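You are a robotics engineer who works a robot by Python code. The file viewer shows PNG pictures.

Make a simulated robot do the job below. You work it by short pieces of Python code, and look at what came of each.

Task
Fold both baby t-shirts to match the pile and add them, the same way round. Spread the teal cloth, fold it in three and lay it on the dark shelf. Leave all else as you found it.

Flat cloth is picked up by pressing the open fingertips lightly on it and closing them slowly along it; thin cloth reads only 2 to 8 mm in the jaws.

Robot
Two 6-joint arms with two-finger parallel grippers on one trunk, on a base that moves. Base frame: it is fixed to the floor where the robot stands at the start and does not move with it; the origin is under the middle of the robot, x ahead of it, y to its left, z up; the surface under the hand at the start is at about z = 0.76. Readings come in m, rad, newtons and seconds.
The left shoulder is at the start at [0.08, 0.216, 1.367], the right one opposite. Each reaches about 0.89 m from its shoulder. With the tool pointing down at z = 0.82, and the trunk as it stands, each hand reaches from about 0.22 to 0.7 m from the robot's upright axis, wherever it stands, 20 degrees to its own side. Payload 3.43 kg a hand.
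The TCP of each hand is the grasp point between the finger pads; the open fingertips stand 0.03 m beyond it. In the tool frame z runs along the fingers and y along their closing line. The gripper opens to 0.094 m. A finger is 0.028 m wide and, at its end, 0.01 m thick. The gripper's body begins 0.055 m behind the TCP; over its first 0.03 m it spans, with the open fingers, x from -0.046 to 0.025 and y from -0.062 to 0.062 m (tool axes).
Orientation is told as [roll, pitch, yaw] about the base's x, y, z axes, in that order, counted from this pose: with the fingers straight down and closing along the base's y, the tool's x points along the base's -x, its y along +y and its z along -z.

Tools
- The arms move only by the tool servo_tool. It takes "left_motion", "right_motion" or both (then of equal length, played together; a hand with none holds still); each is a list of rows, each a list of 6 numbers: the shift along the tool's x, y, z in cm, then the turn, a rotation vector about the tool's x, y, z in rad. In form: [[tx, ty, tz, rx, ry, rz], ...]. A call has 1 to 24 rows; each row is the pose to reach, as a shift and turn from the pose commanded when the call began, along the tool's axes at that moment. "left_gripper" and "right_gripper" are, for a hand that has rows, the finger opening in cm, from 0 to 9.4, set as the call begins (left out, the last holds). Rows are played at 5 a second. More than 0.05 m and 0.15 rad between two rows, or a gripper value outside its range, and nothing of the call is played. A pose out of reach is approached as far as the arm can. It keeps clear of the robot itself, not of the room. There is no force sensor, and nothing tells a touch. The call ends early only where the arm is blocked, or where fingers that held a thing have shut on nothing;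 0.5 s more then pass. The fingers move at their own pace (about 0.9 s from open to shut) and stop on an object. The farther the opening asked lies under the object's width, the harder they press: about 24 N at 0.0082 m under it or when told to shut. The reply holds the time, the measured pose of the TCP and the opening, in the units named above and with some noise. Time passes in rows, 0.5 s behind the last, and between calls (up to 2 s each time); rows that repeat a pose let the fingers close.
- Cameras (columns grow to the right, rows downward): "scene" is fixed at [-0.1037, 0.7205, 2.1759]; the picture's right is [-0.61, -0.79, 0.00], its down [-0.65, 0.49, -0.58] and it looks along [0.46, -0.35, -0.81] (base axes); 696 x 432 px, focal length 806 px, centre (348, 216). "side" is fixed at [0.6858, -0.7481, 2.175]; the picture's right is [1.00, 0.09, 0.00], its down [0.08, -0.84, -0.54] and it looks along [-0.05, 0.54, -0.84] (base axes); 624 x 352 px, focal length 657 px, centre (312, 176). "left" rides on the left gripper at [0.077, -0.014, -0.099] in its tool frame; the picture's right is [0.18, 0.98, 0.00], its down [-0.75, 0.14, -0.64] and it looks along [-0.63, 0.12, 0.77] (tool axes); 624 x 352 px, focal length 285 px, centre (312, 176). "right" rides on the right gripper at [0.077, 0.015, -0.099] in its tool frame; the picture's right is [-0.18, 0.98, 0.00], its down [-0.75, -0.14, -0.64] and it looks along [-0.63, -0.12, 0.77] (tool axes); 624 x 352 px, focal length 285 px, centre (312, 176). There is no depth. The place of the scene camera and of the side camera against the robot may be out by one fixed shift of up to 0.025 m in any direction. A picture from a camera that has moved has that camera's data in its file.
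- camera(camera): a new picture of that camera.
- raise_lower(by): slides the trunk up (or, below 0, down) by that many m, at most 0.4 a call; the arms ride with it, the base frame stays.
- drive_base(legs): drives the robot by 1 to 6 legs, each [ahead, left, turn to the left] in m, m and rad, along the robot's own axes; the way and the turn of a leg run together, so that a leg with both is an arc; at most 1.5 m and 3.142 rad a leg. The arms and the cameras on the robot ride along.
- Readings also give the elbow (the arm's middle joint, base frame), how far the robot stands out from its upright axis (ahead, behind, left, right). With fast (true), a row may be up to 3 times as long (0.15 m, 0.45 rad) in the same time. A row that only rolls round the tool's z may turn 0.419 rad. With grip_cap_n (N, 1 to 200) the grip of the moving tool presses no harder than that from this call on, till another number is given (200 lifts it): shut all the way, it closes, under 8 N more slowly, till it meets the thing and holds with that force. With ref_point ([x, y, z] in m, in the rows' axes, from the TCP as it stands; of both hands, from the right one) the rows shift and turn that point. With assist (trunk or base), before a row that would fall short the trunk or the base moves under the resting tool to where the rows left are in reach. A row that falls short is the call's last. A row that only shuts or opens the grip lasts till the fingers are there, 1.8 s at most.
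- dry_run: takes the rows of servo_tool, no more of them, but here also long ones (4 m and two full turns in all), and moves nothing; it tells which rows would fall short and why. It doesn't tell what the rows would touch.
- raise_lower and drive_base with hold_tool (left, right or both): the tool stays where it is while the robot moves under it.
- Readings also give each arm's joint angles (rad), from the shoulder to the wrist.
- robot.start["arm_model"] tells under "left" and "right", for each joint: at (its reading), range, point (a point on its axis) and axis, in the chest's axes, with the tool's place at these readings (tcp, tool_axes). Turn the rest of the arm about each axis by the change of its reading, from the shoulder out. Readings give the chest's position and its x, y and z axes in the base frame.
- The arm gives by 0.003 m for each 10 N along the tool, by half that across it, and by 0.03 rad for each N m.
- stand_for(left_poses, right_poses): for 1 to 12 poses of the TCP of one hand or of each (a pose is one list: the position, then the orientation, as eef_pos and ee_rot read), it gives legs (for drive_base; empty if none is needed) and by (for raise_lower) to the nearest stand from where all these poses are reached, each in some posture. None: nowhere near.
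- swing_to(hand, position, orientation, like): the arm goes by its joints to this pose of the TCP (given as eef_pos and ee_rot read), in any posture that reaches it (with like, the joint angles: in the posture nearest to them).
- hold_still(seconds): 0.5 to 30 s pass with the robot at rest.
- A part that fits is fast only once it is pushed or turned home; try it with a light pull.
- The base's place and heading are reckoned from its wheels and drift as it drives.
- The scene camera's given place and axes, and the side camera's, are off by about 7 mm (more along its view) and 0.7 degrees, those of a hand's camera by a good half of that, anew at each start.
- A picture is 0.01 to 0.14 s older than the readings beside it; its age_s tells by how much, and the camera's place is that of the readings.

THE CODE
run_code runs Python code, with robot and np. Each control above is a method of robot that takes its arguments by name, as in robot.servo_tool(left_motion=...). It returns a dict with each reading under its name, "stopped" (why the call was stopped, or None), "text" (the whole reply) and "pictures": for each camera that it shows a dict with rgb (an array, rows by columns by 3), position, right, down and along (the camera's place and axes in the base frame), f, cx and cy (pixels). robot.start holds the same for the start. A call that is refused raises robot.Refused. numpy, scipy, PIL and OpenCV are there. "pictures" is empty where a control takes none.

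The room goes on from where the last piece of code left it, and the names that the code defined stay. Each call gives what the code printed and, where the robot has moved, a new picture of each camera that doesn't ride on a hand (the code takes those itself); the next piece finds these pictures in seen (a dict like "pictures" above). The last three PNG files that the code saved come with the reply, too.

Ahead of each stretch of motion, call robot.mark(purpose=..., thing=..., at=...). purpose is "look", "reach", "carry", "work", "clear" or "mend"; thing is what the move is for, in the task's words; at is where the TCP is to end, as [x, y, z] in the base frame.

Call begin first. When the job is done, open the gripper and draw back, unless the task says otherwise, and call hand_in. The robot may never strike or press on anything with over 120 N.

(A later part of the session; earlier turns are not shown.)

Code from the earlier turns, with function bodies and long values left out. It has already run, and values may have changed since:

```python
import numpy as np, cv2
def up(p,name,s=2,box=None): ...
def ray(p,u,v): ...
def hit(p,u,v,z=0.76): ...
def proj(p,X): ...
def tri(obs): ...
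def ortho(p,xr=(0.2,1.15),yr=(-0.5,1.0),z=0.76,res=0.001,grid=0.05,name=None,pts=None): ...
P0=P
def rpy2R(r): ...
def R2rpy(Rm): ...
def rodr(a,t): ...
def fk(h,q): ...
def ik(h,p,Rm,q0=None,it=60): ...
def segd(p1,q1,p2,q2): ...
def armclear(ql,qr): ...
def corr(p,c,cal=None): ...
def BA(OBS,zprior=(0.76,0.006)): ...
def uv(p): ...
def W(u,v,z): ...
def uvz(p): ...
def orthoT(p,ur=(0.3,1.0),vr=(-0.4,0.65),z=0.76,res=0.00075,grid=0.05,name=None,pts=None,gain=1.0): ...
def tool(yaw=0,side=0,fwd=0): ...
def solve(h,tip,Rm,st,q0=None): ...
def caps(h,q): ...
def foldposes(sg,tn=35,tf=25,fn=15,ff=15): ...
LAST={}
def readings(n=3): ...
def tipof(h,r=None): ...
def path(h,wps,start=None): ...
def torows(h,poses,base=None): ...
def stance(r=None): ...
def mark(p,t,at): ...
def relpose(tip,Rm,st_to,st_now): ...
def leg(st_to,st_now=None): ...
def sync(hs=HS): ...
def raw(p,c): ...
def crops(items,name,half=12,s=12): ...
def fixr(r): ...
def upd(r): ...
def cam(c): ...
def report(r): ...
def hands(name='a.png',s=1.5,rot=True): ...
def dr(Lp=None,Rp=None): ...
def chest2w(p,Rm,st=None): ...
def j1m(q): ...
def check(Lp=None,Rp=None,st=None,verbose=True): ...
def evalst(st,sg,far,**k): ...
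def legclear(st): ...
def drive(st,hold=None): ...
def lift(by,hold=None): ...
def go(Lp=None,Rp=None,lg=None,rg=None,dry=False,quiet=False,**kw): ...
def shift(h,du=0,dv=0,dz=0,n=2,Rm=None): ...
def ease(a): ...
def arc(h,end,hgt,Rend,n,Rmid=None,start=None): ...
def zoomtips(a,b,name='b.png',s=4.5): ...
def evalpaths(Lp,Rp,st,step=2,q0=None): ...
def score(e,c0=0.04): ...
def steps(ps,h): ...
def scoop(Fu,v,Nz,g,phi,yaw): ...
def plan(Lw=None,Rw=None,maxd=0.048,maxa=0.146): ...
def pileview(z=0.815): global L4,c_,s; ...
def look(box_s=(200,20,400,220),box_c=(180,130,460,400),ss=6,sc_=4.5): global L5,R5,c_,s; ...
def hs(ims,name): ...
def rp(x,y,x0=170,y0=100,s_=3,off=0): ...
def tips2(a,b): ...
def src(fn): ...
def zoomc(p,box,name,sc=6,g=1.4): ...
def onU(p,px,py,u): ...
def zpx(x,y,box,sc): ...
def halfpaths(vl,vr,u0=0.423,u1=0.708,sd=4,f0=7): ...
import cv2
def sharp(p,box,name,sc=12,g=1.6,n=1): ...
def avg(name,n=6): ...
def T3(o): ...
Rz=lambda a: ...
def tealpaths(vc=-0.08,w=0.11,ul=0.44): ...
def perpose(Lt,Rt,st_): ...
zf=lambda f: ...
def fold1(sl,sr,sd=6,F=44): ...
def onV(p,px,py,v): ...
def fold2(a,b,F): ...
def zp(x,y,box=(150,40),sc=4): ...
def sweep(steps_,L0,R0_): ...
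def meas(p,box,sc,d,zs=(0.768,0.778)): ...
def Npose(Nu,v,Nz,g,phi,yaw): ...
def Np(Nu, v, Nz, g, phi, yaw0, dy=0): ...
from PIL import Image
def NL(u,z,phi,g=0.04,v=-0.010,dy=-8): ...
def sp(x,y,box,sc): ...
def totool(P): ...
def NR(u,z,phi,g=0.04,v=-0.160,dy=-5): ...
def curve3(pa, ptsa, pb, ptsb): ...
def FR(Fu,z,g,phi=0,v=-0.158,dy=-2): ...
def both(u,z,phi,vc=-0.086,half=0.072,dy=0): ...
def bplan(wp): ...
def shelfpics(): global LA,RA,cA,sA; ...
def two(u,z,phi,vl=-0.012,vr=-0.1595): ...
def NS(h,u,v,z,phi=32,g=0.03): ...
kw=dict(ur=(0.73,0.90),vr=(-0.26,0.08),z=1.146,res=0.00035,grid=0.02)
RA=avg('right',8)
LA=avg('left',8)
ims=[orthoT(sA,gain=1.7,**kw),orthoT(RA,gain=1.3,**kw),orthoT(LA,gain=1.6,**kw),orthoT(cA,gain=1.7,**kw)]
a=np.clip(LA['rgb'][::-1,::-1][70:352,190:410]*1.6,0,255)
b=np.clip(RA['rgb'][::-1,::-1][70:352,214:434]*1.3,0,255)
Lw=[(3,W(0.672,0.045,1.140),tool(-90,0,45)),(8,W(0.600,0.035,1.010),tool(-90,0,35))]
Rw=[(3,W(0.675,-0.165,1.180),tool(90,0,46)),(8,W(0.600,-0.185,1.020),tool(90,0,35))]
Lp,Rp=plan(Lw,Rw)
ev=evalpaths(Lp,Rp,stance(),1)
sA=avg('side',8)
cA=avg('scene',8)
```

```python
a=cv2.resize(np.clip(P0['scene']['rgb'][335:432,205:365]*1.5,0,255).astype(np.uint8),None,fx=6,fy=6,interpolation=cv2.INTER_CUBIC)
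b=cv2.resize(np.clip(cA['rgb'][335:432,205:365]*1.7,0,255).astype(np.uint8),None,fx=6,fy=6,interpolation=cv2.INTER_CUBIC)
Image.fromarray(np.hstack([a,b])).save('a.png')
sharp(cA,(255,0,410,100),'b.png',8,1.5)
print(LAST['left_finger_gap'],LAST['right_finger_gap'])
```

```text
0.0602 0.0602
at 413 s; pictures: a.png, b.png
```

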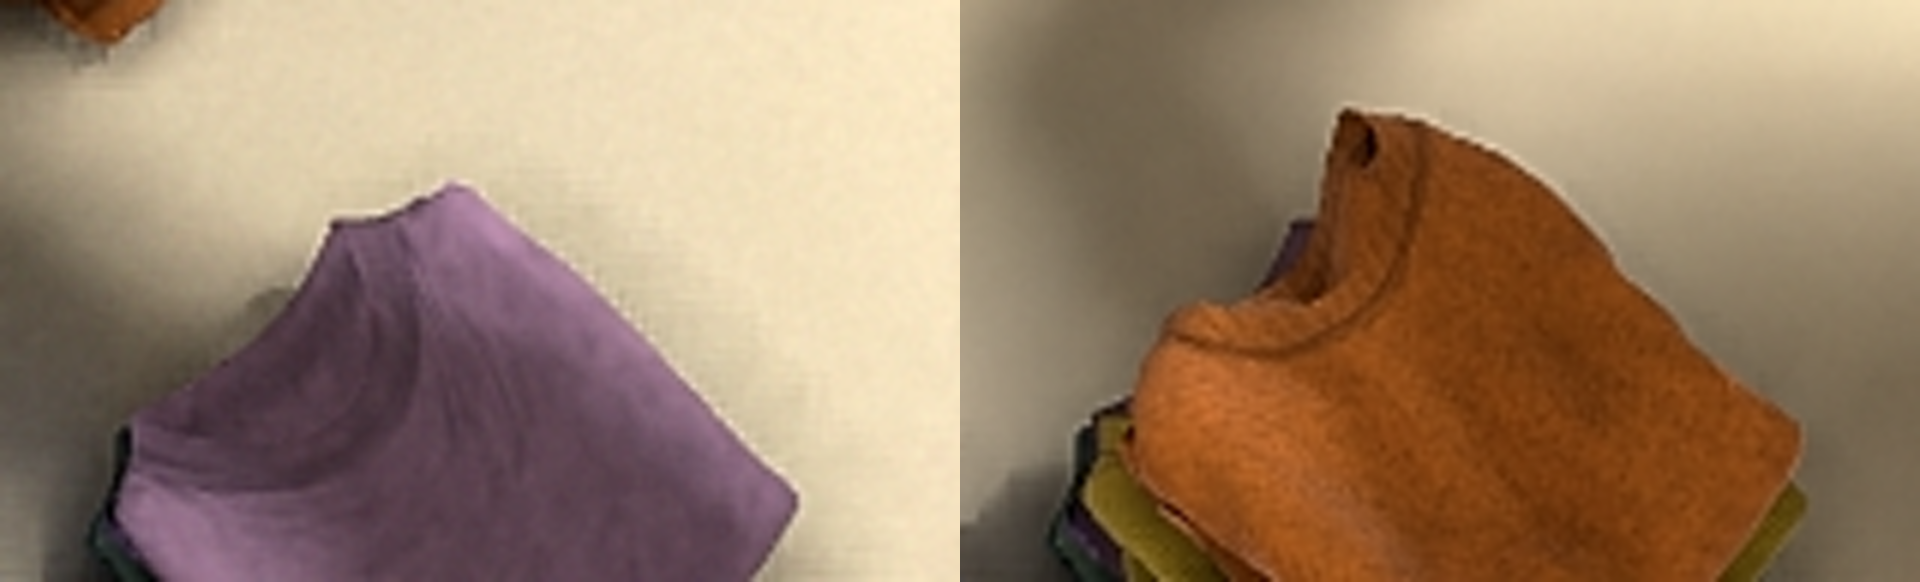

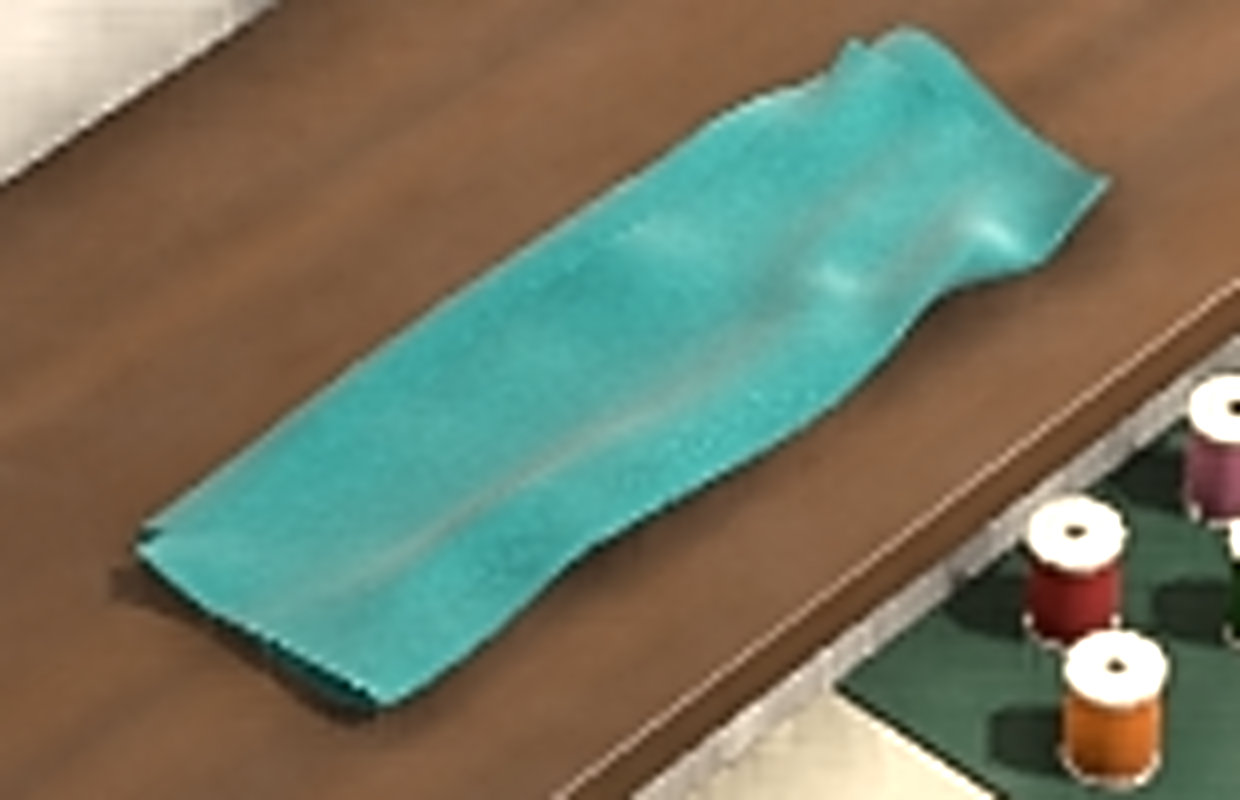

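Request:
hand_in()

```text
Handed in.
```

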